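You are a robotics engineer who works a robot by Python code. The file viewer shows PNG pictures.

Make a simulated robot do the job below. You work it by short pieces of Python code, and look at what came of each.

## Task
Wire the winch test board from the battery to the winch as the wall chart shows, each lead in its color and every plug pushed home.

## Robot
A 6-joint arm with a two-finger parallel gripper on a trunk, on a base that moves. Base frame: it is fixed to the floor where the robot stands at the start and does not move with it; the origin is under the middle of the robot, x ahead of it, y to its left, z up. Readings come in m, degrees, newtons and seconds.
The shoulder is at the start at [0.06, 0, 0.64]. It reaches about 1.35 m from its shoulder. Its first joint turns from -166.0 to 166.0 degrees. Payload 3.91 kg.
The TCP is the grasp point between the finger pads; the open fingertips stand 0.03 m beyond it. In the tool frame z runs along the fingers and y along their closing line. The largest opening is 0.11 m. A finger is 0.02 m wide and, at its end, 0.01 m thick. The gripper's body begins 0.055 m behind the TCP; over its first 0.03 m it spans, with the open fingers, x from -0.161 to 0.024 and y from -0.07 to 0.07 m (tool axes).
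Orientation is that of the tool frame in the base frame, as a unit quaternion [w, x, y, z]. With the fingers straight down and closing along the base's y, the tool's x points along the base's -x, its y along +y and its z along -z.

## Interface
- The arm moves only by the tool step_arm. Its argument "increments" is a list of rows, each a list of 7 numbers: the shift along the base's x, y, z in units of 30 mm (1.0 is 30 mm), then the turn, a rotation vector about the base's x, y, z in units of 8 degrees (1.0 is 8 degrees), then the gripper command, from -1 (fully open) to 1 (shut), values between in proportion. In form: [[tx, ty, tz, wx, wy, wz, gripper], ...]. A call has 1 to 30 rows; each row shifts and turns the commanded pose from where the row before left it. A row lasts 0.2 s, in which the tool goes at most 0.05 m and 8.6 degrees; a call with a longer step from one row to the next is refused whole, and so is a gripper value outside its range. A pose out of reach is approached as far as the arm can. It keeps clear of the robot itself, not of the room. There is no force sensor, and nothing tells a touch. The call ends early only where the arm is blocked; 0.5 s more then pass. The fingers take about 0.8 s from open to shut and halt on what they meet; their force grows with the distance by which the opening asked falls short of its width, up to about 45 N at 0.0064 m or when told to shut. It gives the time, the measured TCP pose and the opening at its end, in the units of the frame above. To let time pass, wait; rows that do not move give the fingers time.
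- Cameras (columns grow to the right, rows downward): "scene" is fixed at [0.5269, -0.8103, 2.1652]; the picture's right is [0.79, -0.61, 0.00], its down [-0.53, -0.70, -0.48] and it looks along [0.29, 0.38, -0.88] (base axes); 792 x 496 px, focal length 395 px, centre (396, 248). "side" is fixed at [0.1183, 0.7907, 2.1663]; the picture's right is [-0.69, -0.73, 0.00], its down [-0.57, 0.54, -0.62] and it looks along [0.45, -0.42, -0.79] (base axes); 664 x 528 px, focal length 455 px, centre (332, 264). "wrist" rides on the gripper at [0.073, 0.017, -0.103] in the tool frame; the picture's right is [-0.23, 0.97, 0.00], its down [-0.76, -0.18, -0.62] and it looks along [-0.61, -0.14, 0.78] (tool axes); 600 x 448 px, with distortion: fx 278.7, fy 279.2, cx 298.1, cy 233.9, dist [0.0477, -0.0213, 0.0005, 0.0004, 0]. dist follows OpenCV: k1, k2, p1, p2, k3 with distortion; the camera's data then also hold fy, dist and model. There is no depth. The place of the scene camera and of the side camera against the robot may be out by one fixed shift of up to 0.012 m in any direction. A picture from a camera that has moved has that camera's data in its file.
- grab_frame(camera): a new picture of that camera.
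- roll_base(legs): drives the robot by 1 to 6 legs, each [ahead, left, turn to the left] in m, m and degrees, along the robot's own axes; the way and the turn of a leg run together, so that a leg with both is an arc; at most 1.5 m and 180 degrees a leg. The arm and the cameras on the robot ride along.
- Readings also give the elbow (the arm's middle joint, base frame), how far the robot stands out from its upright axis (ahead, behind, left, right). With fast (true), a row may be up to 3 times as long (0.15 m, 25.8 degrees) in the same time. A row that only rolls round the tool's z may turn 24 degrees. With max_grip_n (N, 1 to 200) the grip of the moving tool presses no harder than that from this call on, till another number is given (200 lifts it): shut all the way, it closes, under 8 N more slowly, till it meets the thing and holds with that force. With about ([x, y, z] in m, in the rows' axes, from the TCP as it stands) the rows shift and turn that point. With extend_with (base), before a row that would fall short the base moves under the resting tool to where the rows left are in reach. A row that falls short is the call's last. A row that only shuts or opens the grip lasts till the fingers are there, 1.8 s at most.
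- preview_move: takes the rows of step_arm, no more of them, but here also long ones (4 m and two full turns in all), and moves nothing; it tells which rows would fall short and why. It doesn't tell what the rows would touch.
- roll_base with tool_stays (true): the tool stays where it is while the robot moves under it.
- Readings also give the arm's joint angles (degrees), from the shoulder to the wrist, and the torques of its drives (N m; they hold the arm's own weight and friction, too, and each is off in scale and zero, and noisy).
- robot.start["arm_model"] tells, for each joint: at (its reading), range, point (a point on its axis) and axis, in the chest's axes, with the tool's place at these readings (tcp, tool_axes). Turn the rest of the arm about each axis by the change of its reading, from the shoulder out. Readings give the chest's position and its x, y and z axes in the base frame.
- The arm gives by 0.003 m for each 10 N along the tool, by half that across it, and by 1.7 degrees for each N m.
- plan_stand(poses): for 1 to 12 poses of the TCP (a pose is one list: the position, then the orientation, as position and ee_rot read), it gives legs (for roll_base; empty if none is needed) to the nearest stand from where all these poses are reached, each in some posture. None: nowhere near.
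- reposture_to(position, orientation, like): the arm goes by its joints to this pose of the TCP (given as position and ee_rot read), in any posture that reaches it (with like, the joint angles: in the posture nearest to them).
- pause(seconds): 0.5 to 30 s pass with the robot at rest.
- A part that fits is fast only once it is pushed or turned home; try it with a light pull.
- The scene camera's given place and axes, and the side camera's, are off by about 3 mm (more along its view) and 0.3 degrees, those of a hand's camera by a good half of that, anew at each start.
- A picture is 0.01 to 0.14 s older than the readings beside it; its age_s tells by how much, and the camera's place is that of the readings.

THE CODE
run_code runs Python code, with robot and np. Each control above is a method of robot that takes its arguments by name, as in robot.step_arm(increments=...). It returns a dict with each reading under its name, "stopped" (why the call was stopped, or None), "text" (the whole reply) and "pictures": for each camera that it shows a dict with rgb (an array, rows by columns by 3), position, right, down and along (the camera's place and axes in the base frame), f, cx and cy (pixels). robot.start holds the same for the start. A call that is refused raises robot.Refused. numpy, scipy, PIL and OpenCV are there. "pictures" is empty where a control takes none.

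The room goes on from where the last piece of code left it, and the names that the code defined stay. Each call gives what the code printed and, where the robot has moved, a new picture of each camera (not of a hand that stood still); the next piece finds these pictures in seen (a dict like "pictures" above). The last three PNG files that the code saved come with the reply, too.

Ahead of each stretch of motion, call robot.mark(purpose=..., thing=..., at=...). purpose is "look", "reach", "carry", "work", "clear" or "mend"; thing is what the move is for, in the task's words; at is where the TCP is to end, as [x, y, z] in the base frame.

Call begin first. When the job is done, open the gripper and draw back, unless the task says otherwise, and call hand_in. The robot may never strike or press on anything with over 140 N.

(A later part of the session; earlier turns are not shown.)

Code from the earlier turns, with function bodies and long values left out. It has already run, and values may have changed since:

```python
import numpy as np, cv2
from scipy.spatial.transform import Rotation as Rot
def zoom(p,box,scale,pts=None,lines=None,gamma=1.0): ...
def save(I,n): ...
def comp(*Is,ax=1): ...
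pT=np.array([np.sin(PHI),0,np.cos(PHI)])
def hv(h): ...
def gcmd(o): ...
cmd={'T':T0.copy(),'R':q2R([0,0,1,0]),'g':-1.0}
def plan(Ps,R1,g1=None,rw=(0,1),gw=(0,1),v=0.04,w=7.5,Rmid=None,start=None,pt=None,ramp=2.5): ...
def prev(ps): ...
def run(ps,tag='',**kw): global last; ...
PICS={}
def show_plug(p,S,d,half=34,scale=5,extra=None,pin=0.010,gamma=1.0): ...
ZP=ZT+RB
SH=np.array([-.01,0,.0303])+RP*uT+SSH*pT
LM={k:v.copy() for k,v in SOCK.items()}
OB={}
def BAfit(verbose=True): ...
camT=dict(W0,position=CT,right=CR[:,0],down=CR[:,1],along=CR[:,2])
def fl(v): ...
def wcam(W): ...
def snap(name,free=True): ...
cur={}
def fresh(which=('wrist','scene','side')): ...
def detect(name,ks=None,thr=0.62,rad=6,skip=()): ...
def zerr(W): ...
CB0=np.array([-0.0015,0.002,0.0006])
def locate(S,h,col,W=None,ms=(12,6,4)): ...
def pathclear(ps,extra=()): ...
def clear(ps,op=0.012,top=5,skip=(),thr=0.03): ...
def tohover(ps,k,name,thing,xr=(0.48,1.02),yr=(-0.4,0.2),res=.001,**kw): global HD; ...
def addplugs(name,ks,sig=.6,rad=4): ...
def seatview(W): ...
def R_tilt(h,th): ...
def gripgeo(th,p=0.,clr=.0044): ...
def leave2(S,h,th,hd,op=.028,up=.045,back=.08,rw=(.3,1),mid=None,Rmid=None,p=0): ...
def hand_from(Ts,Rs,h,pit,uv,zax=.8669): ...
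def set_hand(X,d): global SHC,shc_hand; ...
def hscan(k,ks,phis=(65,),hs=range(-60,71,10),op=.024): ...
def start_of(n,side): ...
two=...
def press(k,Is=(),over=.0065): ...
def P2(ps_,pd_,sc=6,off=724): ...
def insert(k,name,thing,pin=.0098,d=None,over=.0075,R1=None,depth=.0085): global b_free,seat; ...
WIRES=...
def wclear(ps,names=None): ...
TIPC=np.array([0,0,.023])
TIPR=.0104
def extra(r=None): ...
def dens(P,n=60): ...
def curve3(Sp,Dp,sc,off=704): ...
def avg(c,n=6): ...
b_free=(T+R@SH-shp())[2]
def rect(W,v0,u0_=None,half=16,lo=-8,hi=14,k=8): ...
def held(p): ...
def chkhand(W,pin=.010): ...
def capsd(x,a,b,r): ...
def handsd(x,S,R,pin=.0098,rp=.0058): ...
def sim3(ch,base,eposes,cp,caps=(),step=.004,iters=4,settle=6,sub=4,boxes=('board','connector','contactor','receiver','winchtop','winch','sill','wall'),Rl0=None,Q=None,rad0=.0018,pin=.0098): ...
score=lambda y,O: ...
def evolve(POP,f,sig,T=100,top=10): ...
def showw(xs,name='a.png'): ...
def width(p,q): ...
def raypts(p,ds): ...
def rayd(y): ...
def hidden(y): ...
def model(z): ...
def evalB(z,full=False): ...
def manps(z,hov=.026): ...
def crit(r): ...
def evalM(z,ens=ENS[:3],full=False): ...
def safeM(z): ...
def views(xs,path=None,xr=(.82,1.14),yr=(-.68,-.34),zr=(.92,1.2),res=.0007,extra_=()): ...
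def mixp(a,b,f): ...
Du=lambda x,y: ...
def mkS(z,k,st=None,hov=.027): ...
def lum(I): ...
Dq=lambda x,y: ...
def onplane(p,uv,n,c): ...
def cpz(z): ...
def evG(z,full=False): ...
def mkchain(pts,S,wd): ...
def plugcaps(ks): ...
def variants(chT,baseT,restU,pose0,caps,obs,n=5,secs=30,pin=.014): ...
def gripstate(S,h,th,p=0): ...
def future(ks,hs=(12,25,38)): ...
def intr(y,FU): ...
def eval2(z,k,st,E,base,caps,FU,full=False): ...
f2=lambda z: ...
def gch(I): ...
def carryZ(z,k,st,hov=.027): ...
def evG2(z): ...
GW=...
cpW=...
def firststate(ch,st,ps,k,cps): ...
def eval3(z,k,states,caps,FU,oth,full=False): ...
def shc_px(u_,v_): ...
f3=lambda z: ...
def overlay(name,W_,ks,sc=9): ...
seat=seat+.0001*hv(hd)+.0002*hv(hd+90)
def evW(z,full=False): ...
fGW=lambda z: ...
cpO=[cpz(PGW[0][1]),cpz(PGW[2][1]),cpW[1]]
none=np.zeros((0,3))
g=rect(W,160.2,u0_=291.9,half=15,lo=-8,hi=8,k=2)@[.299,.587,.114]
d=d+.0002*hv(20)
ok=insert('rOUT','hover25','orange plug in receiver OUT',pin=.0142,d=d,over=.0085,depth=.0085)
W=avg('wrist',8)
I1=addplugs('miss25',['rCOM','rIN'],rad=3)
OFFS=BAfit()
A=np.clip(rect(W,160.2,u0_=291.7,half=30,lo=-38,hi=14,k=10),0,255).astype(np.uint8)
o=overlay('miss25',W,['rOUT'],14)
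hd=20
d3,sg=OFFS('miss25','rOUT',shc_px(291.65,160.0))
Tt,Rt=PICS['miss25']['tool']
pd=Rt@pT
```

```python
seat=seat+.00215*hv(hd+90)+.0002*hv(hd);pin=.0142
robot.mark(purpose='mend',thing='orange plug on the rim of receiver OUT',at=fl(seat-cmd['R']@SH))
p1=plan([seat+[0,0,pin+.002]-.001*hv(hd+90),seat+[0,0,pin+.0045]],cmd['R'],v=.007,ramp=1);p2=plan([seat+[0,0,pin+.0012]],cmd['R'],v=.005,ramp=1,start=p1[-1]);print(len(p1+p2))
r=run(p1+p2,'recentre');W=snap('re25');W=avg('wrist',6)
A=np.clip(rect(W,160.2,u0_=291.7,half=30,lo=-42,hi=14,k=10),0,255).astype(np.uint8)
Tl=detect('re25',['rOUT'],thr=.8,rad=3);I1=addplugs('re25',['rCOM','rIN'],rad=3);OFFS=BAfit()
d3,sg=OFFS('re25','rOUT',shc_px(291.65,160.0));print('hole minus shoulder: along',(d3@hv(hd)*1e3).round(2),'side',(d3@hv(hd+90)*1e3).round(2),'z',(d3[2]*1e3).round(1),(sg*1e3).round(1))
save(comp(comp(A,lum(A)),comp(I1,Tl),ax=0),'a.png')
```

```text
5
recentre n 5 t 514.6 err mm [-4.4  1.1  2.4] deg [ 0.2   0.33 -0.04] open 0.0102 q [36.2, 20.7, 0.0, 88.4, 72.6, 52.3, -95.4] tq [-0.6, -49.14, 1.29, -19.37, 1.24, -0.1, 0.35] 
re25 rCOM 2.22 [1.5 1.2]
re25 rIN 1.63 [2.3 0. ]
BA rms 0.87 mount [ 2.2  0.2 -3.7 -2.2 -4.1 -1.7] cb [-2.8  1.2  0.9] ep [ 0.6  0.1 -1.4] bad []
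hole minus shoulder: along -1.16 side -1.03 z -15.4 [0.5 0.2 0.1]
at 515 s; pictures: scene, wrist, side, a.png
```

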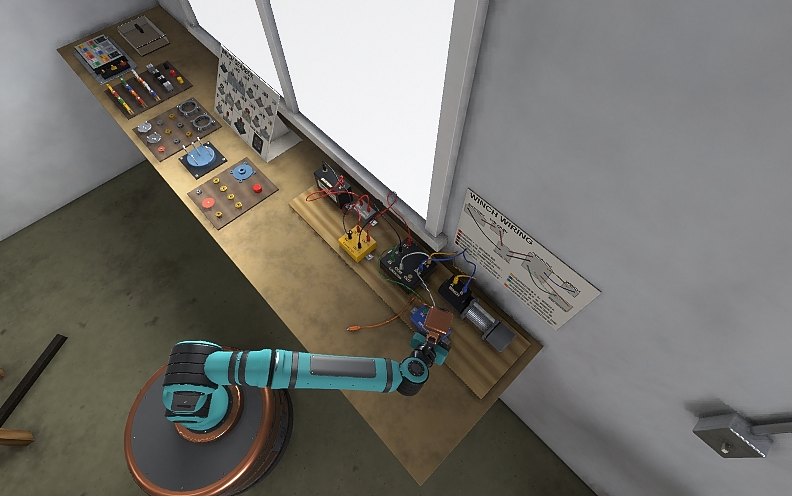

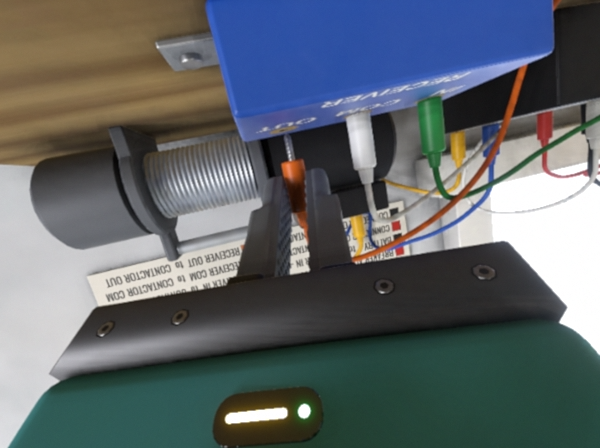

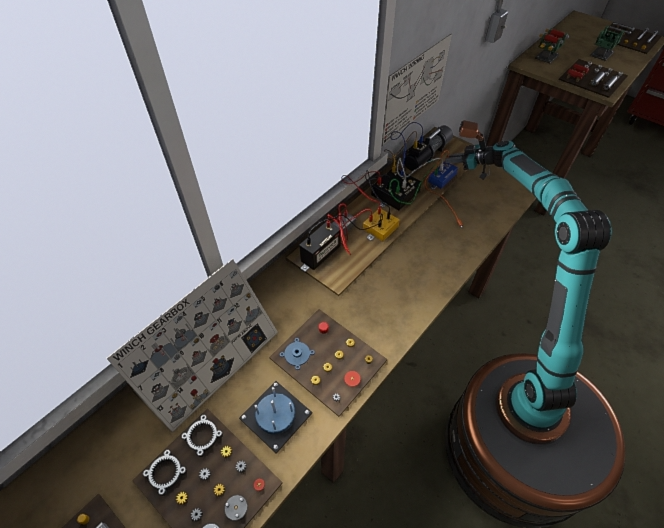

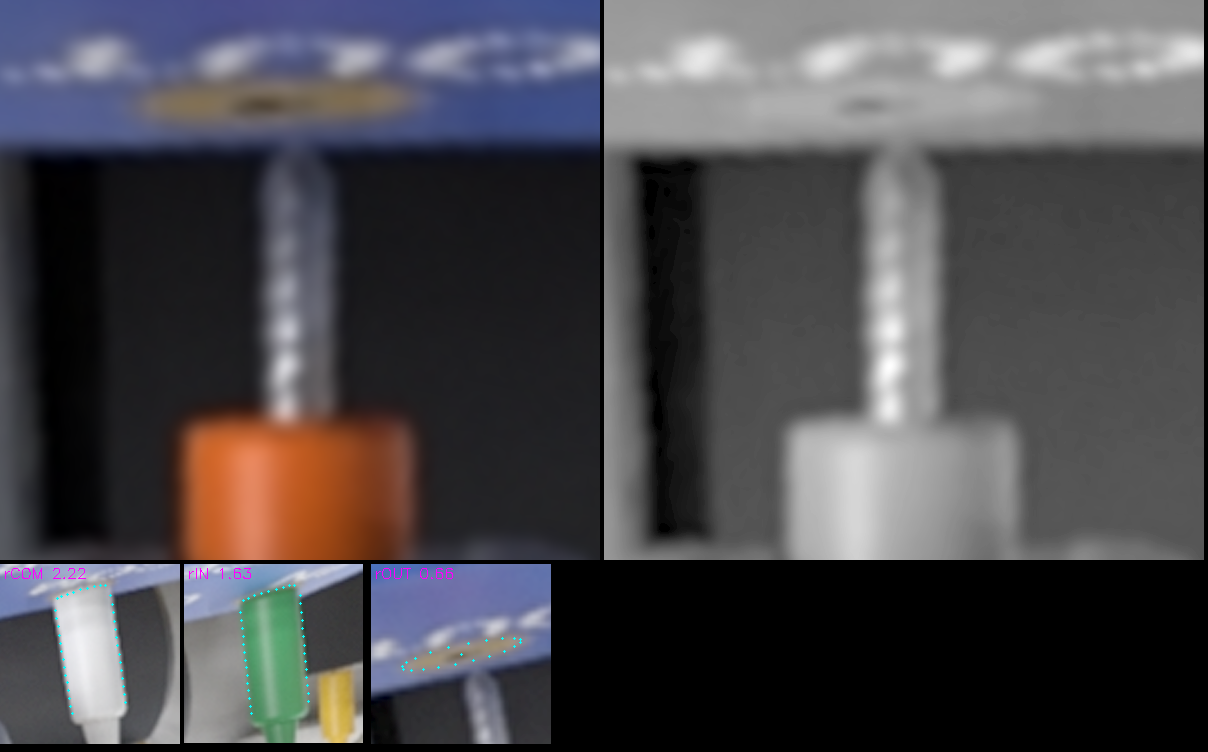

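```python
def ringcol(W,u_,v_,t0,t1):
    """column of the brass ring and of the pin in the plug-aligned picture (px)"""
    P=rect(W,v_,u0_=u_,half=26,lo=-40,hi=-4,k=4);y=P[...,0]-P[...,2];seg=y[int((t0+40)*4):int((t1+40)*4)];seg=seg-np.median(seg[:,np.r_[:12,-12:0]],axis=1,keepdims=True);w=np.clip(seg-.25*seg.max(),0,None);w=np.minimum(w,.3*seg.max())
    s=np.arange(P.shape[1])/4-26;return float((w.sum(0)*s).sum()/w.sum())
print('check',ringcol(W,291.7,160.2,-35,-29))
seat=seat-.0011*hv(hd+90)-.0008*hv(hd)
robot.mark(purpose='work',thing='push home orange plug in receiver OUT',at=fl(seat-cmd['R']@SH))
r=run(plan([seat+[0,0,pin+.0001]],cmd['R'],v=.003,ramp=1),'trim');W=snap('re25b');W=avg('wrist',6)
Tl=detect('re25b',['rOUT'],thr=.8,rad=3);I1=addplugs('re25b',['rCOM','rIN'],rad=3);OFFS=BAfit()
d3,sg=OFFS('re25b','rOUT',shc_px(291.65,160.0));print('hole minus shoulder: along',(d3@hv(hd)*1e3).round(2),'side',(d3@hv(hd+90)*1e3).round(2),'z',(d3[2]*1e3).round(1),'ring col',ringcol(W,291.7,160.2,-34,-27))
A=np.clip(rect(W,160.2,u0_=291.7,half=30,lo=-42,hi=14,k=10),0,255).astype(np.uint8);save(comp(A,lum(A)),'b.png')
if np.linalg.norm(d3[:2])<.0009:
    seat=seat+np.r_[d3[:2],0]*.5
    r=run(plan([seat+[0,0,pin-.0085]],cmd['R'],v=.005,ramp=1),'half');fresh(['wrist']);Wa=cur['wrist'];lag=(zerr(Wa)[2]-b_free)*1e3;print('lag',lag.round(1),extra())
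    if r['stopped'] or lag>5.5: save(seatview(Wa),'a.png');print('NOT ENTERED?')
    else: print(press('rOUT',[seatview(Wa)],.0085))
```

```text
check -2.5725658234132913
trim n 2 t 515.2 err mm [-4.3  0.1  1.6] deg [ 0.17  0.49 -0.04] open 0.0102 q [36.3, 20.8, 0.0, 88.4, 72.6, 52.4, -95.5] tq [-0.39, -48.68, 1.0, -19.64, 1.02, -0.1, 0.33] 
re25b rCOM 2.19 [1.1 2.7]
re25b rIN 1.62 [1.5 1.9]
BA rms 0.88 mount [ 2.2  0.2 -3.7 -2.1 -4.1 -1.8] cb [-2.8  1.1  0.9] ep [ 0.6  0.1 -1.3] bad []
hole minus shoulder: along -0.31 side 0.54 z -13.2 ring col 0.8940962194302442
half n 3 t 516.0 err mm [-5.2  1.2  3.2] deg [ 0.26  0.34 -0.13] open 0.0102 q [36.3, 21.0, 0.0, 88.9, 73.0, 52.4, -96.2] tq [-0.94, -43.8, 1.13, -17.83, 0.83, -0.64, 0.36] 
lag 1.6 (array([5.26, 2.2 ]), -0.94)
home n 5 t 517.0 err mm [-5.4  0.5 10.7] deg [ 0.26 -0.75 -0.25] open 0.0102 q [36.4, 21.2, 0.0, 89.9, 75.3, 52.0, -98.9] tq [-0.76, -26.02, 1.01, -4.05, -2.99, -0.57, 0.45] 
gap 0.3
pull n 4 t 517.9 err mm [-4.2  1.9  0.6] deg [0.22 0.76 0.02] open 0.0102 q [36.3, 21.2, 0.0, 89.3, 73.1, 52.2, -96.6] tq [-2.61, -48.25, 0.94, -21.41, 1.84, -0.68, 0.2] 
gap in pull 0.8
True
at 518 s; pictures: scene, wrist, side, b.png, a.png
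```

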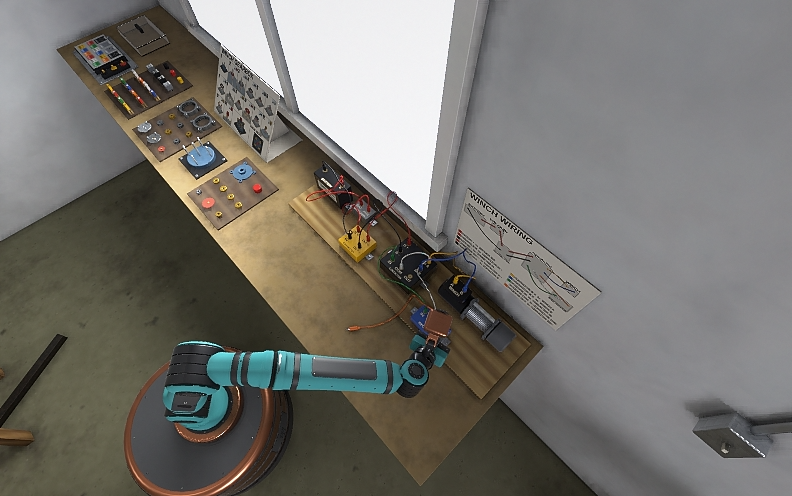

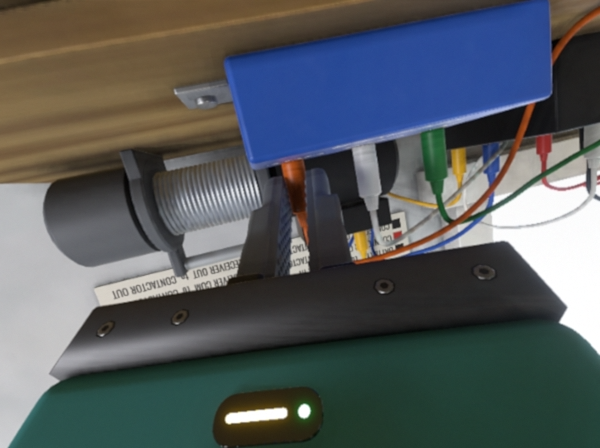

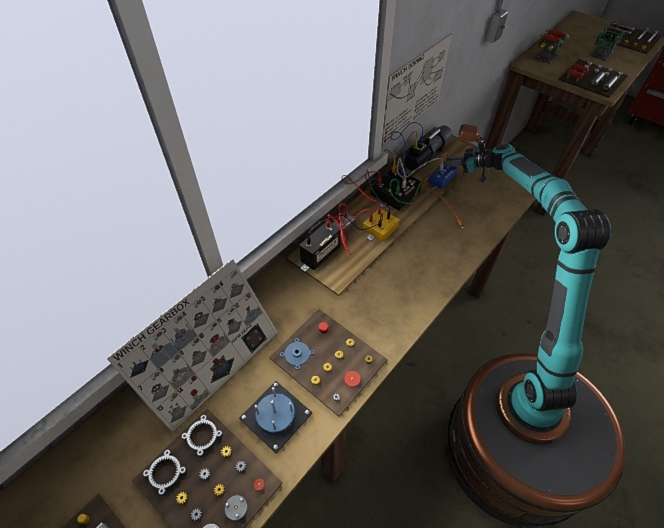

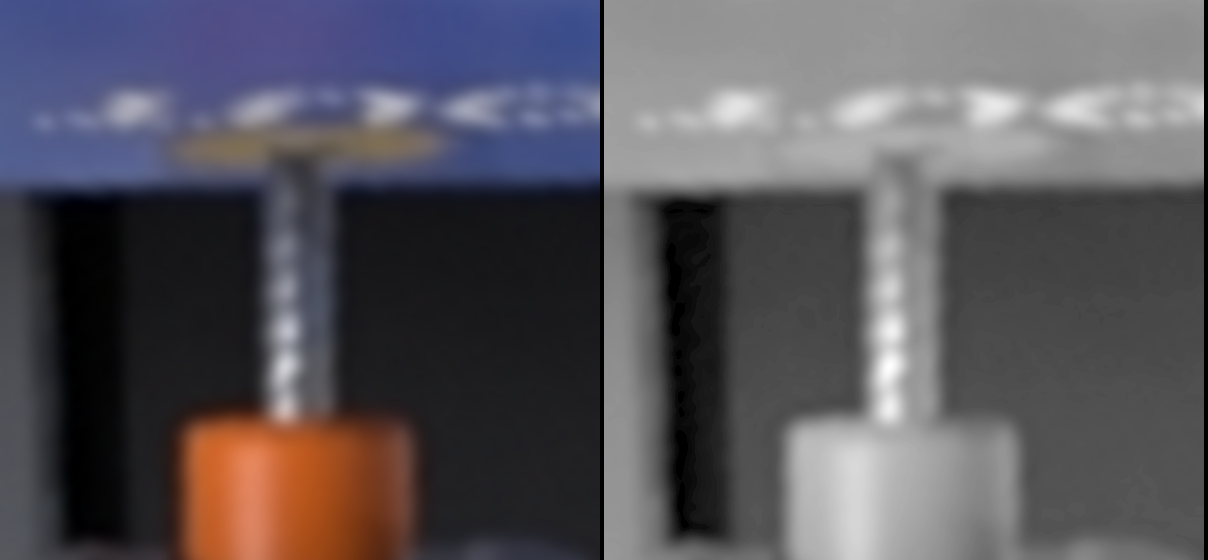

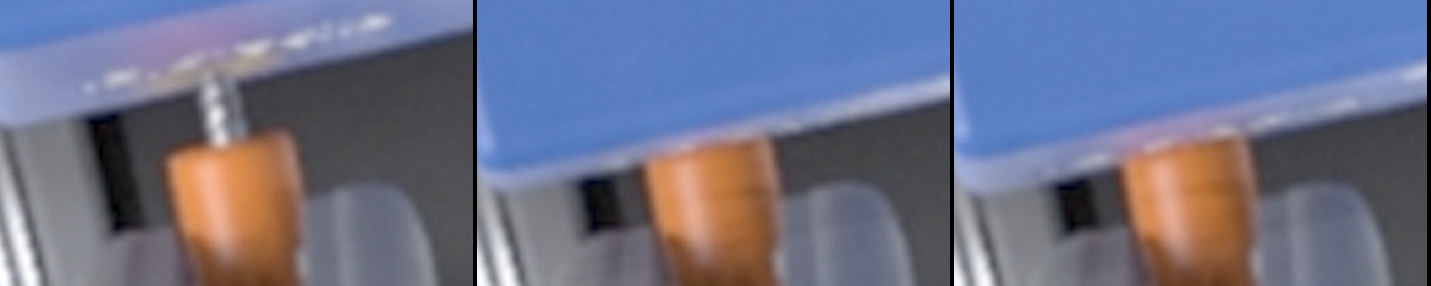

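```python
cur['scene']=avg('scene',6);cur['side']=avg('side',6);bx=two(np.array([.78,-.47,.9]),44,8)
SO=np.array([.655,-.407,ZP])
for h in (-14,-21,-28,-35,-45):
    print(h,[(th,[(a[1][:8],b) for a,b,c in clear([{'T':SO-R_tilt(h,th)@gripgeo(th)[0],'R':R_tilt(h,th),'g':0}],.028,3) if a!=('fingers','table')][:1]) for th in (-25,-21,-17,-14,-11)])
hscan('OUT',[],(70,74,77,80),hs=range(0,51,10))
```

```text
-14 [(-25, [('board', 6)]), (-21, [('board', 18)]), (-17, [('receiver', 21)]), (-14, [('contacto', 26)]), (-11, [('contacto', 30)])]
-21 [(-25, [('receiver', -2)]), (-21, [('receiver', 0)]), (-17, [('receiver', 6)]), (-14, [('receiver', 16)]), (-11, [('receiver', 23)])]
-28 [(-25, [('receiver', -1)]), (-21, [('receiver', 0)]), (-17, [('receiver', 5)]), (-14, [('receiver', 9)]), (-11, [('receiver', 15)])]
-35 [(-25, [('receiver', -3)]), (-21, [('receiver', -2)]), (-17, [('receiver', 4)]), (-14, [('receiver', 8)]), (-11, [('receiver', 14)])]
-45 [(-25, [('receiver', 7)]), (-21, [('receiver', 8)]), (-17, [('receiver', 12)]), (-14, [('receiver', 19)]), (-11, [('receiver', 28)])]
OUT 70 0:10(fin/ug COM) 10:ok 20:ok 30:ok 40:ok 50:6(cam/ceiver)
OUT 74 0:11(fin/ug COM) 10:ok 20:ok 30:ok 40:10(bod/ug rIN) 50:4(cam/ceiver)
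OUT 77 0:11(fin/ug COM) 10:ok 20:ok 30:ok 40:5(cam/board) 50:-1(bod/ug rIN)
OUT 80 0:9(cam/table) 10:9(cam/table) 20:9(cam/table) 30:9(cam/table) 40:-1(cam/board) 50:-4(bod/ug rIN)
at 518 s; pictures: a.png
```

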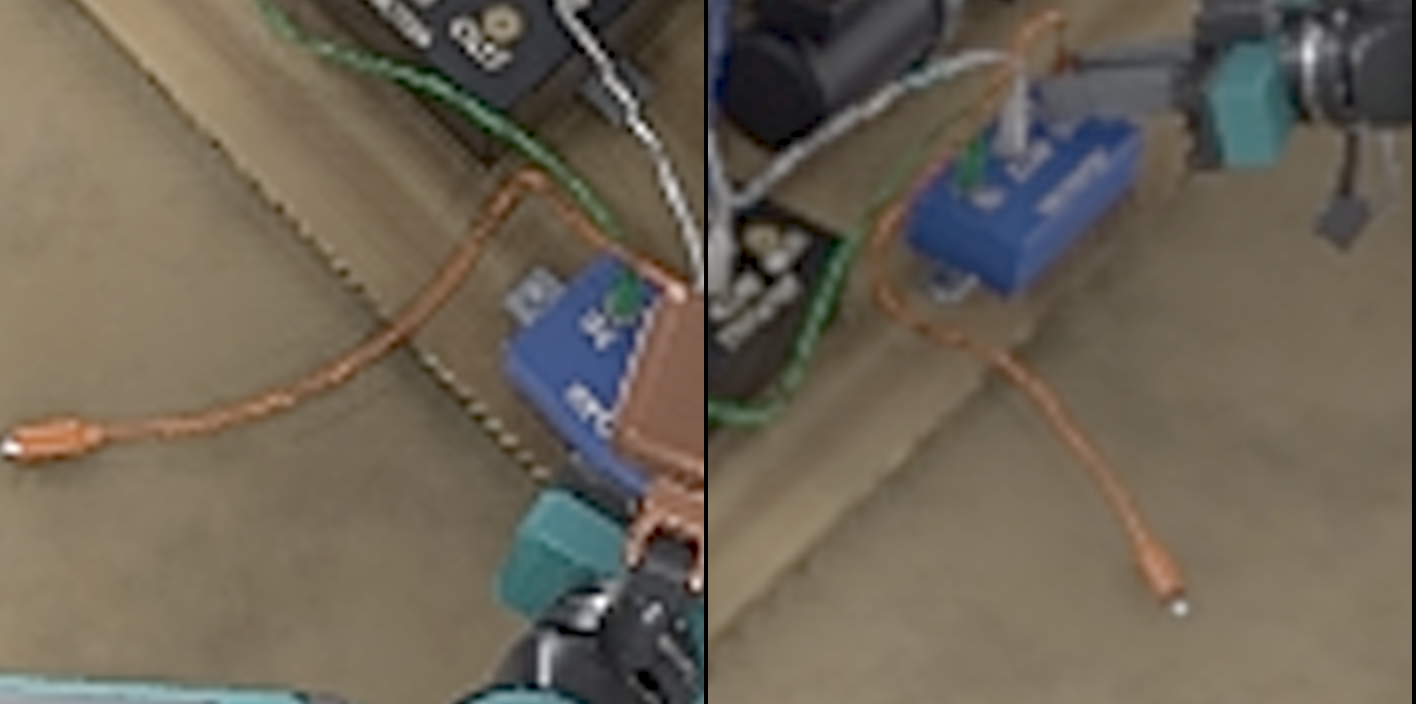

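```python
Sg=[(670,285),(620,255),(570,210),(530,177),(495,215),(455,275),(410,328),(340,372),(270,403),(190,425),(110,433)]
Dg=[(1062,55),(1052,18),(1025,35),(995,85),(945,155),(905,205),(880,255),(890,305),(935,337),(990,355),(1040,395),(1090,465),(1140,540)]
Ot=curve3(Sg,Dg,8,708);print(Ot.round(3))
SO=P2((24,447),(1172,594),8,708)[0];Sr=P2((82,437),(1148,553),8,708)[0];print(SO,Sr);SO[2]=ZP;hP=np.degrees(np.arctan2(*(Sr-SO)[1::-1]));print(hP)
hO=-14;thO=-21.5;Sv=SO+.0145*(hv(hP)-hv(hO))
p0,ps,fin=leave2(Sv,hO,thO,20,op=.024,up=.045,back=.075,rw=(.18,1),Rmid=R_tilt(2,20))
for i,p in enumerate(ps): p['g']=gcmd(.024+.008*np.clip((i-3)/6,0,1))
fin[0]['g']=ps[-1]['g'];WIRES['o']=dens(Ot[:8,:3],60);print(len(ps),clear(fin,.032,4),wclear(ps),wclear(fin))
c=[x for x in clear(ps,.024,8) if x[1]<8 and not(x[0][0]=='fingers' and x[2]<=1)];pv=prev(p0+ps+fin);print(c,pv)
if not c and pv=='every row is in reach' and abs(hP+28)<10 and np.linalg.norm(SO-[.655,-.407,ZP])<.012:
    robot.mark(purpose='clear',thing='orange plug in receiver OUT',at=fl(ps[2]['T']));run(p0,'open')
    robot.mark(purpose='reach',thing='orange lead, second plug',at=fl(fin[0]['T']));run(ps,'pre');fresh()
    S_,h_,e_,cam_,T_,R_=locate(SO,hP,'orange');print(S_,h_,e_);save(show_plug(cam_,S_,hv(h_),50,6,pin=.014),'a.png')
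    for h in (-14,-17,-20): R=R_tilt(h,thO);print(h,clear([{'T':S_+.0145*(hv(h_)-hv(h))-R@gripgeo(thO)[0],'R':R,'g':0}],.03,4))
```

```text
[[ 0.874 -0.552  1.007  0.1  ]
 [ 0.862 -0.535  1.023  0.   ]
 [ 0.894 -0.475  0.897  0.   ]
 [ 0.846 -0.497  1.051  0.   ]
 [ 0.871 -0.453  0.882  0.4  ]
 [ 0.843 -0.461  0.871  0.   ]
 [ 0.813 -0.469  0.873  0.3  ]
 [ 0.778 -0.466  0.87   0.2  ]
 [ 0.747 -0.457  0.864  0.   ]
 [ 0.715 -0.443  0.862  0.4  ]
 [ 0.686 -0.427  0.865  0.3  ]]
[ 0.6536 -0.4095  0.8644] [ 0.6762 -0.4212  0.8667]
-27.198739847116098
17 [(('fingers', 'table'), -1, 0), (('housing', 'receiver'), 14, 0), (('housing', 'board'), 17, 0), (('housing', 'contactor'), 23, 0)] {'g': (21, 16), 'o': (-13, 13)} {'g': (7, 0), 'o': (8, 0)}
[] every row is in reach
open n 1 t 518.6 err mm [-3.2  0.2  0.2] deg [-0.08  0.45 -0.07] open 0.0242 q [36.2, 21.2, 0.0, 89.2, 73.3, 52.1, -97.0] tq [-0.57, -49.0, 0.68, -19.4, 1.24, -0.06, 0.3] 
pre n 17 t 522.7 err mm [-3.1  0.   1.7] deg [-0.16  0.48 -0.11] open 0.0323 q [18.3, 13.1, 0.0, 89.7, -1.8, 98.6, -4.5] tq [-0.98, -40.24, 1.19, -19.41, 0.17, 0.15, 0.27] 
[ 0.6507 -0.4081  0.866 ] -29.26854058870826 0.8102916395999704
-14 [(('fingers', 'table'), -1, 0), (('housing', 'receiver'), 15, 0), (('housing', 'board'), 17, 0), (('housing', 'contactor'), 26, 0)]
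-17 [(('fingers', 'table'), -1, 0), (('housing', 'receiver'), 7, 0), (('housing', 'board'), 17, 0), (('housing', 'contactor'), 28, 0)]
-20 [(('fingers', 'table'), -1, 0), (('housing', 'receiver'), 3, 0), (('housing', 'board'), 17, 0), (('housing', 'table'), 29, 0)]
at 523 s; pictures: scene, wrist, side, a.png
```

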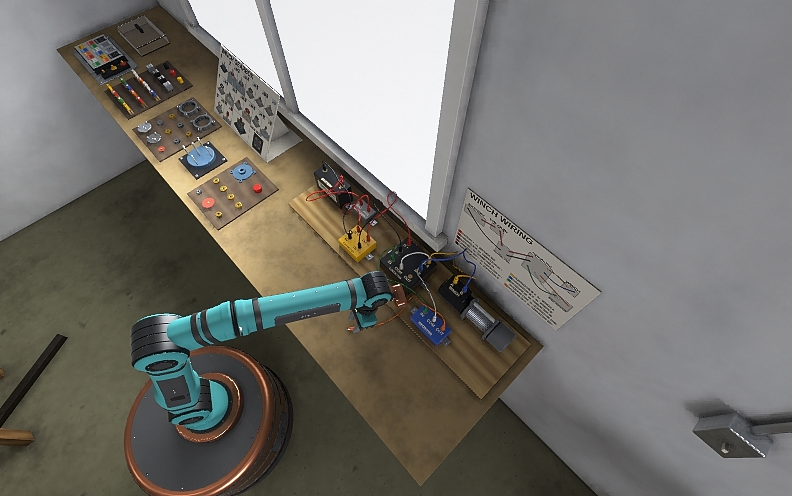

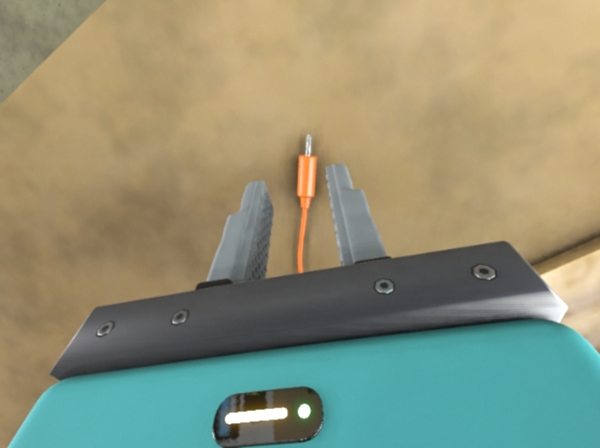

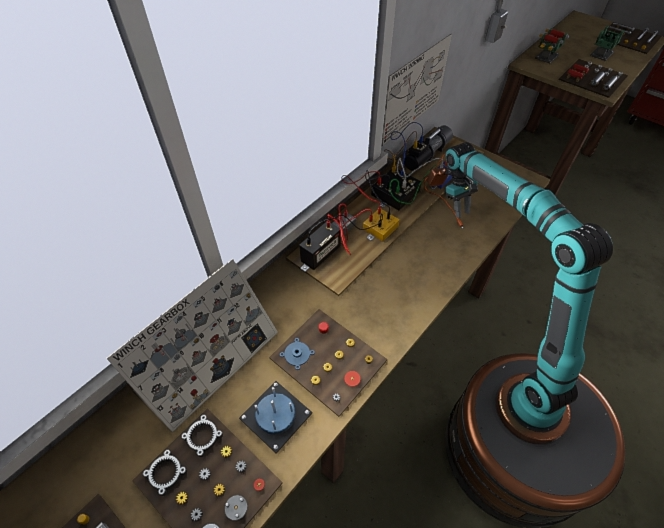

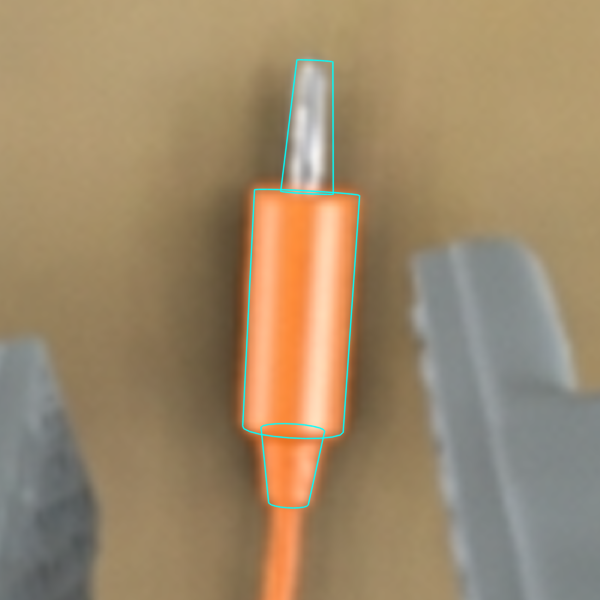

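```python
hO=-15;shO=gripgeo(thO)[0];Sv=S_+.0145*(hv(h_)-hv(hO))-.0006*hv(hO);Sv[2]=.8655;Rg=R_tilt(hO,thO)
cam,T,R=wcam(cur['wrist']);cb=(T+R@shO)-(cmd['T']+cmd['R']@shO);cb[2]=(cb[2]+CB0[2])/2;goal=Sv-cb;print(cb)
r=run(plan([goal+[0,0,.025],goal+[0,0,.012],goal],Rg,v=.016,rw=(0,.55),ramp=2,pt=shO),'down');fresh();S2,h2,e,cam,T,R=locate(S_,h_,'orange',ms=(8,5,4));BOT=dict(T=T,R=R)
xt=(S2+.0145*(hv(h2)-hv(hO))-T)@R*1e3;al=(xt-shO*1e3)@gripgeo(thO)[1];print(S2,h2,e,xt.round(1),'along',al.round(1),'tip z',((T+R@TIPC)[2]-TIPR).round(4),extra())
I0=show_plug(cam,S2,hv(h2),44,6,[T+R@shO],pin=.014)
if abs(al)<2.2 and abs(xt[1])<4 and not r['stopped']:
    run([dict(cmd,g=g) for g in (gcmd(.022),gcmd(.014),1.0)],'close');fresh();W=avg('wrist',6);cam,T,R=wcam(W);CL=dict(W=W,cam=cam,T=T,R=R)
    A=np.clip(rect(W,160,half=15,lo=-34,hi=62,k=8),0,255).astype(np.uint8);save(comp(I0,A,lum(A)),'a.png')
    g=rect(W,160,half=15,lo=-12,hi=14,k=4);g=g[...,0]-g[...,2]
    print('collar row',[160+np.argmax(np.gradient(g[:,int((15+s)*4)-2:int((15+s)*4)+3].mean(1)))/4-12 for s in(-9,-7,0,6,8)],extra())
else: save(I0,'a.png')
```

```text
[-0.0035  0.      0.0013]
down n 5 t 524.1 err mm [-3.1  1.7  2.5] deg [ 0.22  0.34 -0.13] open 0.0323 q [18.2, 13.7, 0.0, 93.6, -1.4, 94.2, -3.4] tq [-0.35, -40.08, 1.05, -18.24, 0.22, 0.4, 0.29] 
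[ 0.6502 -0.407   0.866 ] -29.22542414515231 0.476015546961686 [13.5  0.  33.1] along -0.2 tip z 0.8599 (array([0.11, 0.67]), -0.35)
close n 3 t 525.7 err mm [-3.5  1.6  2.8] deg [ 0.08  0.36 -0.22] open 0.0106 q [18.3, 13.7, 0.0, 93.7, -1.4, 94.1, -3.4] tq [0.21, -39.37, 0.96, -18.86, 0.03, -0.06, 0.31] 
collar row [np.float64(158.25), np.float64(158.25), np.float64(158.5), np.float64(158.25), np.float64(158.25)] (array([0.8 , 0.05]), 0.21)
at 526 s; pictures: scene, wrist, side, a.png
```

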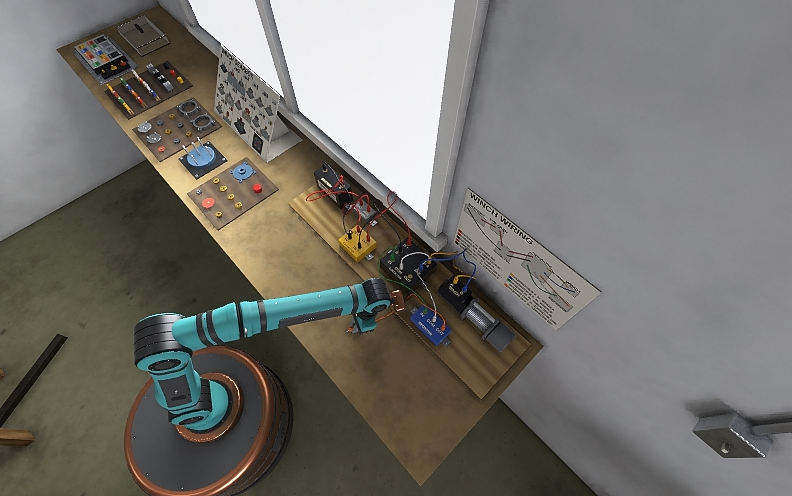

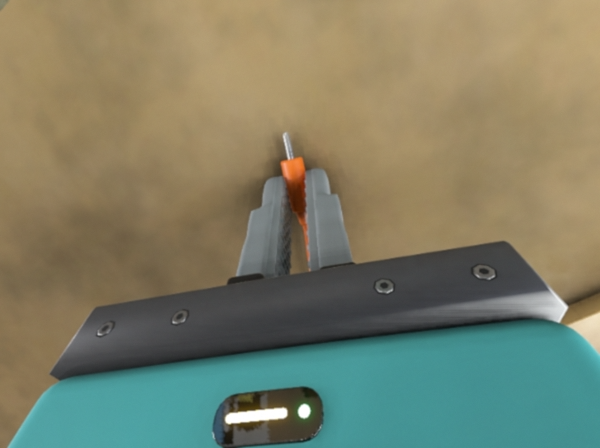

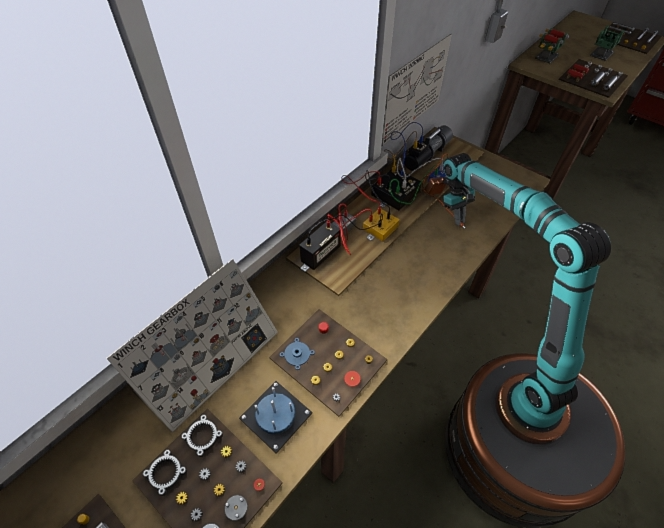

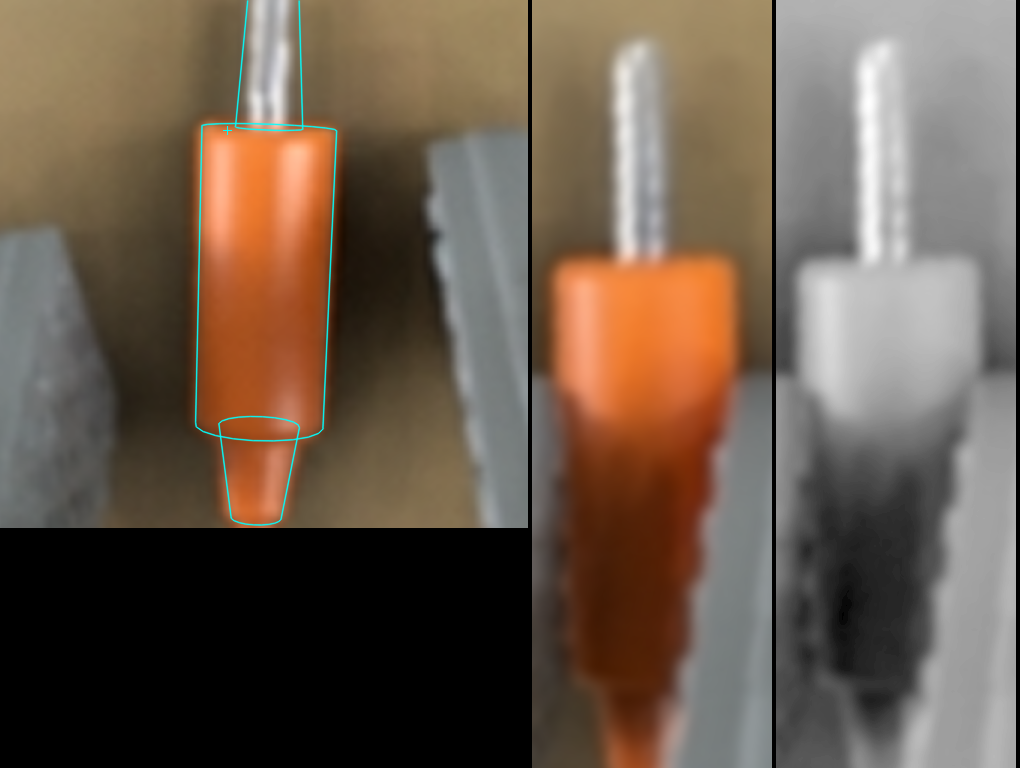

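```python
X,d=hand_from([BOT['T'],CL['T']],[BOT['R'],CL['R']],hO,0,(290.9,158.5),zax=.8672);print(X*1e3,np.degrees(np.arctan2(d[0],d[2])));set_hand(X,d);HANDV=156.5
S1=held(cmd)[0];trO=[LM['rOUT']+[0,0,.036],[.888,-.592,.972],[.884,-.56,.978],[.881,-.525,.962],[.884,-.492,.935],[.888,-.462,.905],[.871,-.453,.882],[.843,-.461,.875],[.813,-.469,.874],[.778,-.466,.869],[.747,-.457,.864],[.715,-.44,.863]]
chT,baseT=mkchain(trO,S1,hv(hO));print(chT['l'].sum());chO,_=start_of('orange','R');restUO=Rot.from_matrix(chO['Rl']).as_rotvec()
WW=WIRES['w'][::8];capsO=plugcaps(['MB','MA','COM','rIN','rCOM'])+[(a,b,.0015) for a,b in zip(GW[7:-1],GW[8:])]+[(a,b,.0015) for a,b in zip(WW[:-1],WW[1:])]+[(np.array(a),np.array(b),.002) for a,b in [([.959,-.401,.98],[.985,-.41,1.03]),([.985,-.41,1.03],[1.05,-.43,1.06])]]
EO=variants(chT,baseT,restUO,held(cmd),capsO,np.array(trO[2:]),n=5,secs=30)
states=[(dict(ch,Rl=r0['Rl']),cp_,baseT,dict(cmd)) for ch,cp_,r0 in EO]+[(dict(chT),dict(cpW[1],al=.5),baseT,dict(cmd)),(dict(chT),dict(cpO[0]),baseT,dict(cmd))]
Is=[]
for z in ([.69,-.41,1.0,.86,-.42,1.2,0,22,18],[.69,-.41,.97,.82,-.41,1.01,0,22,18],[.70,-.39,1.04,.84,-.36,1.15,0,22,18],[.69,-.44,1.0,.88,-.48,1.15,0,22,18],[.69,-.36,.96,.80,-.33,1.0,0,22,18]):
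    c,cs,out,ps2=eval3(np.array(z),'OUT',states,capsO,{},none,True);dd=[round(capsd(r['y'],LM['OUT'],LM['OUT']+[0,0,.02],0)[0].min()*1e3) for r in out]
    print(z,round(c,1),len(ps2),dd,[round(r['hf'],2) for r in out],round(pathclear(ps2[2:]),3),wclear(ps2,['g','w']))
    Is.append(views([r['x'] for r in out],[held(p)[0] for p in ps2],xr=(.72,1.08),yr=(-.68,-.28),zr=(.85,1.15),res=.0016,extra_=[GW,WW]))
save(comp(comp(*Is[:3],ax=0),comp(*Is[3:],ax=0)),'a.png')
```

```text
[16.37    0.0966 33.3805] 68.1803924017711
0.4599364685754929
L 0.43
232 [(np.float64(4.1), np.float64(3.1), np.float64(1.6)), (np.float64(4.5), np.float64(3.2), np.float64(1.6)), (np.float64(4.5), np.float64(2.6), np.float64(2.2)), (np.float64(5.0), np.float64(3.0), np.float64(1.7)), (np.float64(5.4), np.float64(2.3), np.float64(1.8))]
[0.69, -0.41, 1.0, 0.86, -0.42, 1.2, 0, 22, 18] 6.0 20 [36, 36, 36, 37, 36, 37, 35] [0.0, 0.0, 0.0, 0.0, 0.0, 0.0, 0.0] 0.04 {'g': (11, 0)}
[0.69, -0.41, 0.97, 0.82, -0.41, 1.01, 0, 22, 18] 5.4 18 [36, 36, 36, 35, 30, 36, 34] [0.0, 0.0, 0.0, 0.0, 0.0, 0.0, 0.0] 0.04 {'g': (11, 0)}
[0.7, -0.39, 1.04, 0.84, -0.36, 1.15, 0, 22, 18] 5.7 19 [37, 37, 36, 36, 37, 37, 25] [0.0, 0.0, 0.0, 0.0, 0.0, 0.0, 0.0] 0.04 {'g': (11, 0)}
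[0.69, -0.44, 1.0, 0.88, -0.48, 1.15, 0, 22, 18] 5.7 19 [36, 37, 37, 37, 37, 37, 35] [0.0, 0.0, 0.0, 0.0, 0.0, 0.0, 0.0] 0.04 {'g': (11, 0)}
[0.69, -0.36, 0.96, 0.8, -0.33, 1.0, 0, 22, 18] 9.9 18 [36, 29, 25, 20, 10, 36, 34] [0.0, 0.0, 0.0, 0.0, 0.04, 0.0, 0.0] 0.04 {'g': (11, 0)}
at 526 s; pictures: a.png
```

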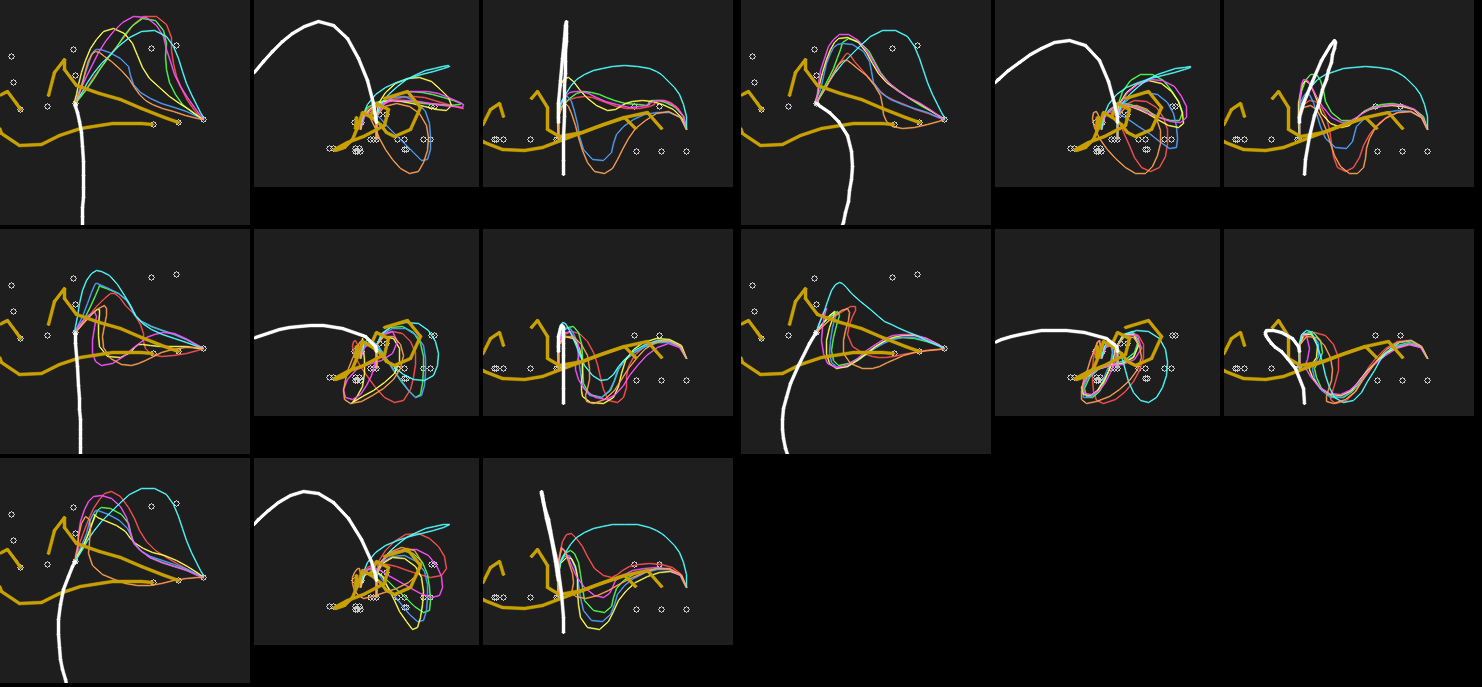

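```python
ps=carryZ(np.array([.69,-.42,1.0,.86,-.44,1.16,0,22,18]),'OUT',cmd,hov=.028);print(len(ps),clear(ps[2:],.012,4))
tohover(ps,'OUT','hover26','orange lead, plug for contactor OUT',xr=(0.7,1.12),yr=(-0.7,-0.2),res=.00065)
save(chkhand(avg('wrist',4),.014),'c.png')
```

```text
19 [(('fingers', 'plug COM'), 25, 16)]
hover26 n 19 t 529.8 err mm [-4.5  0.8  3.7] deg [ 0.35  0.44 -0.35] open 0.0105 q [21.7, 11.7, 0.0, 98.4, 80.0, 37.3, -94.5] tq [-0.87, -39.92, 0.77, -20.24, 1.03, 0.07, 0.35] 
BA rms 0.95 mount [ 2.3  0.2 -3.7 -2.2 -4.1 -1.8] cb [-2.9  1.2  1. ] ep [ 0.6  0.1 -1.3] bad []
offset [  3.2  -2.7 -31.4] +- [0.4 0.2 0.2]
at 530 s; pictures: scene, wrist, side, a.png, b.png, c.png
```

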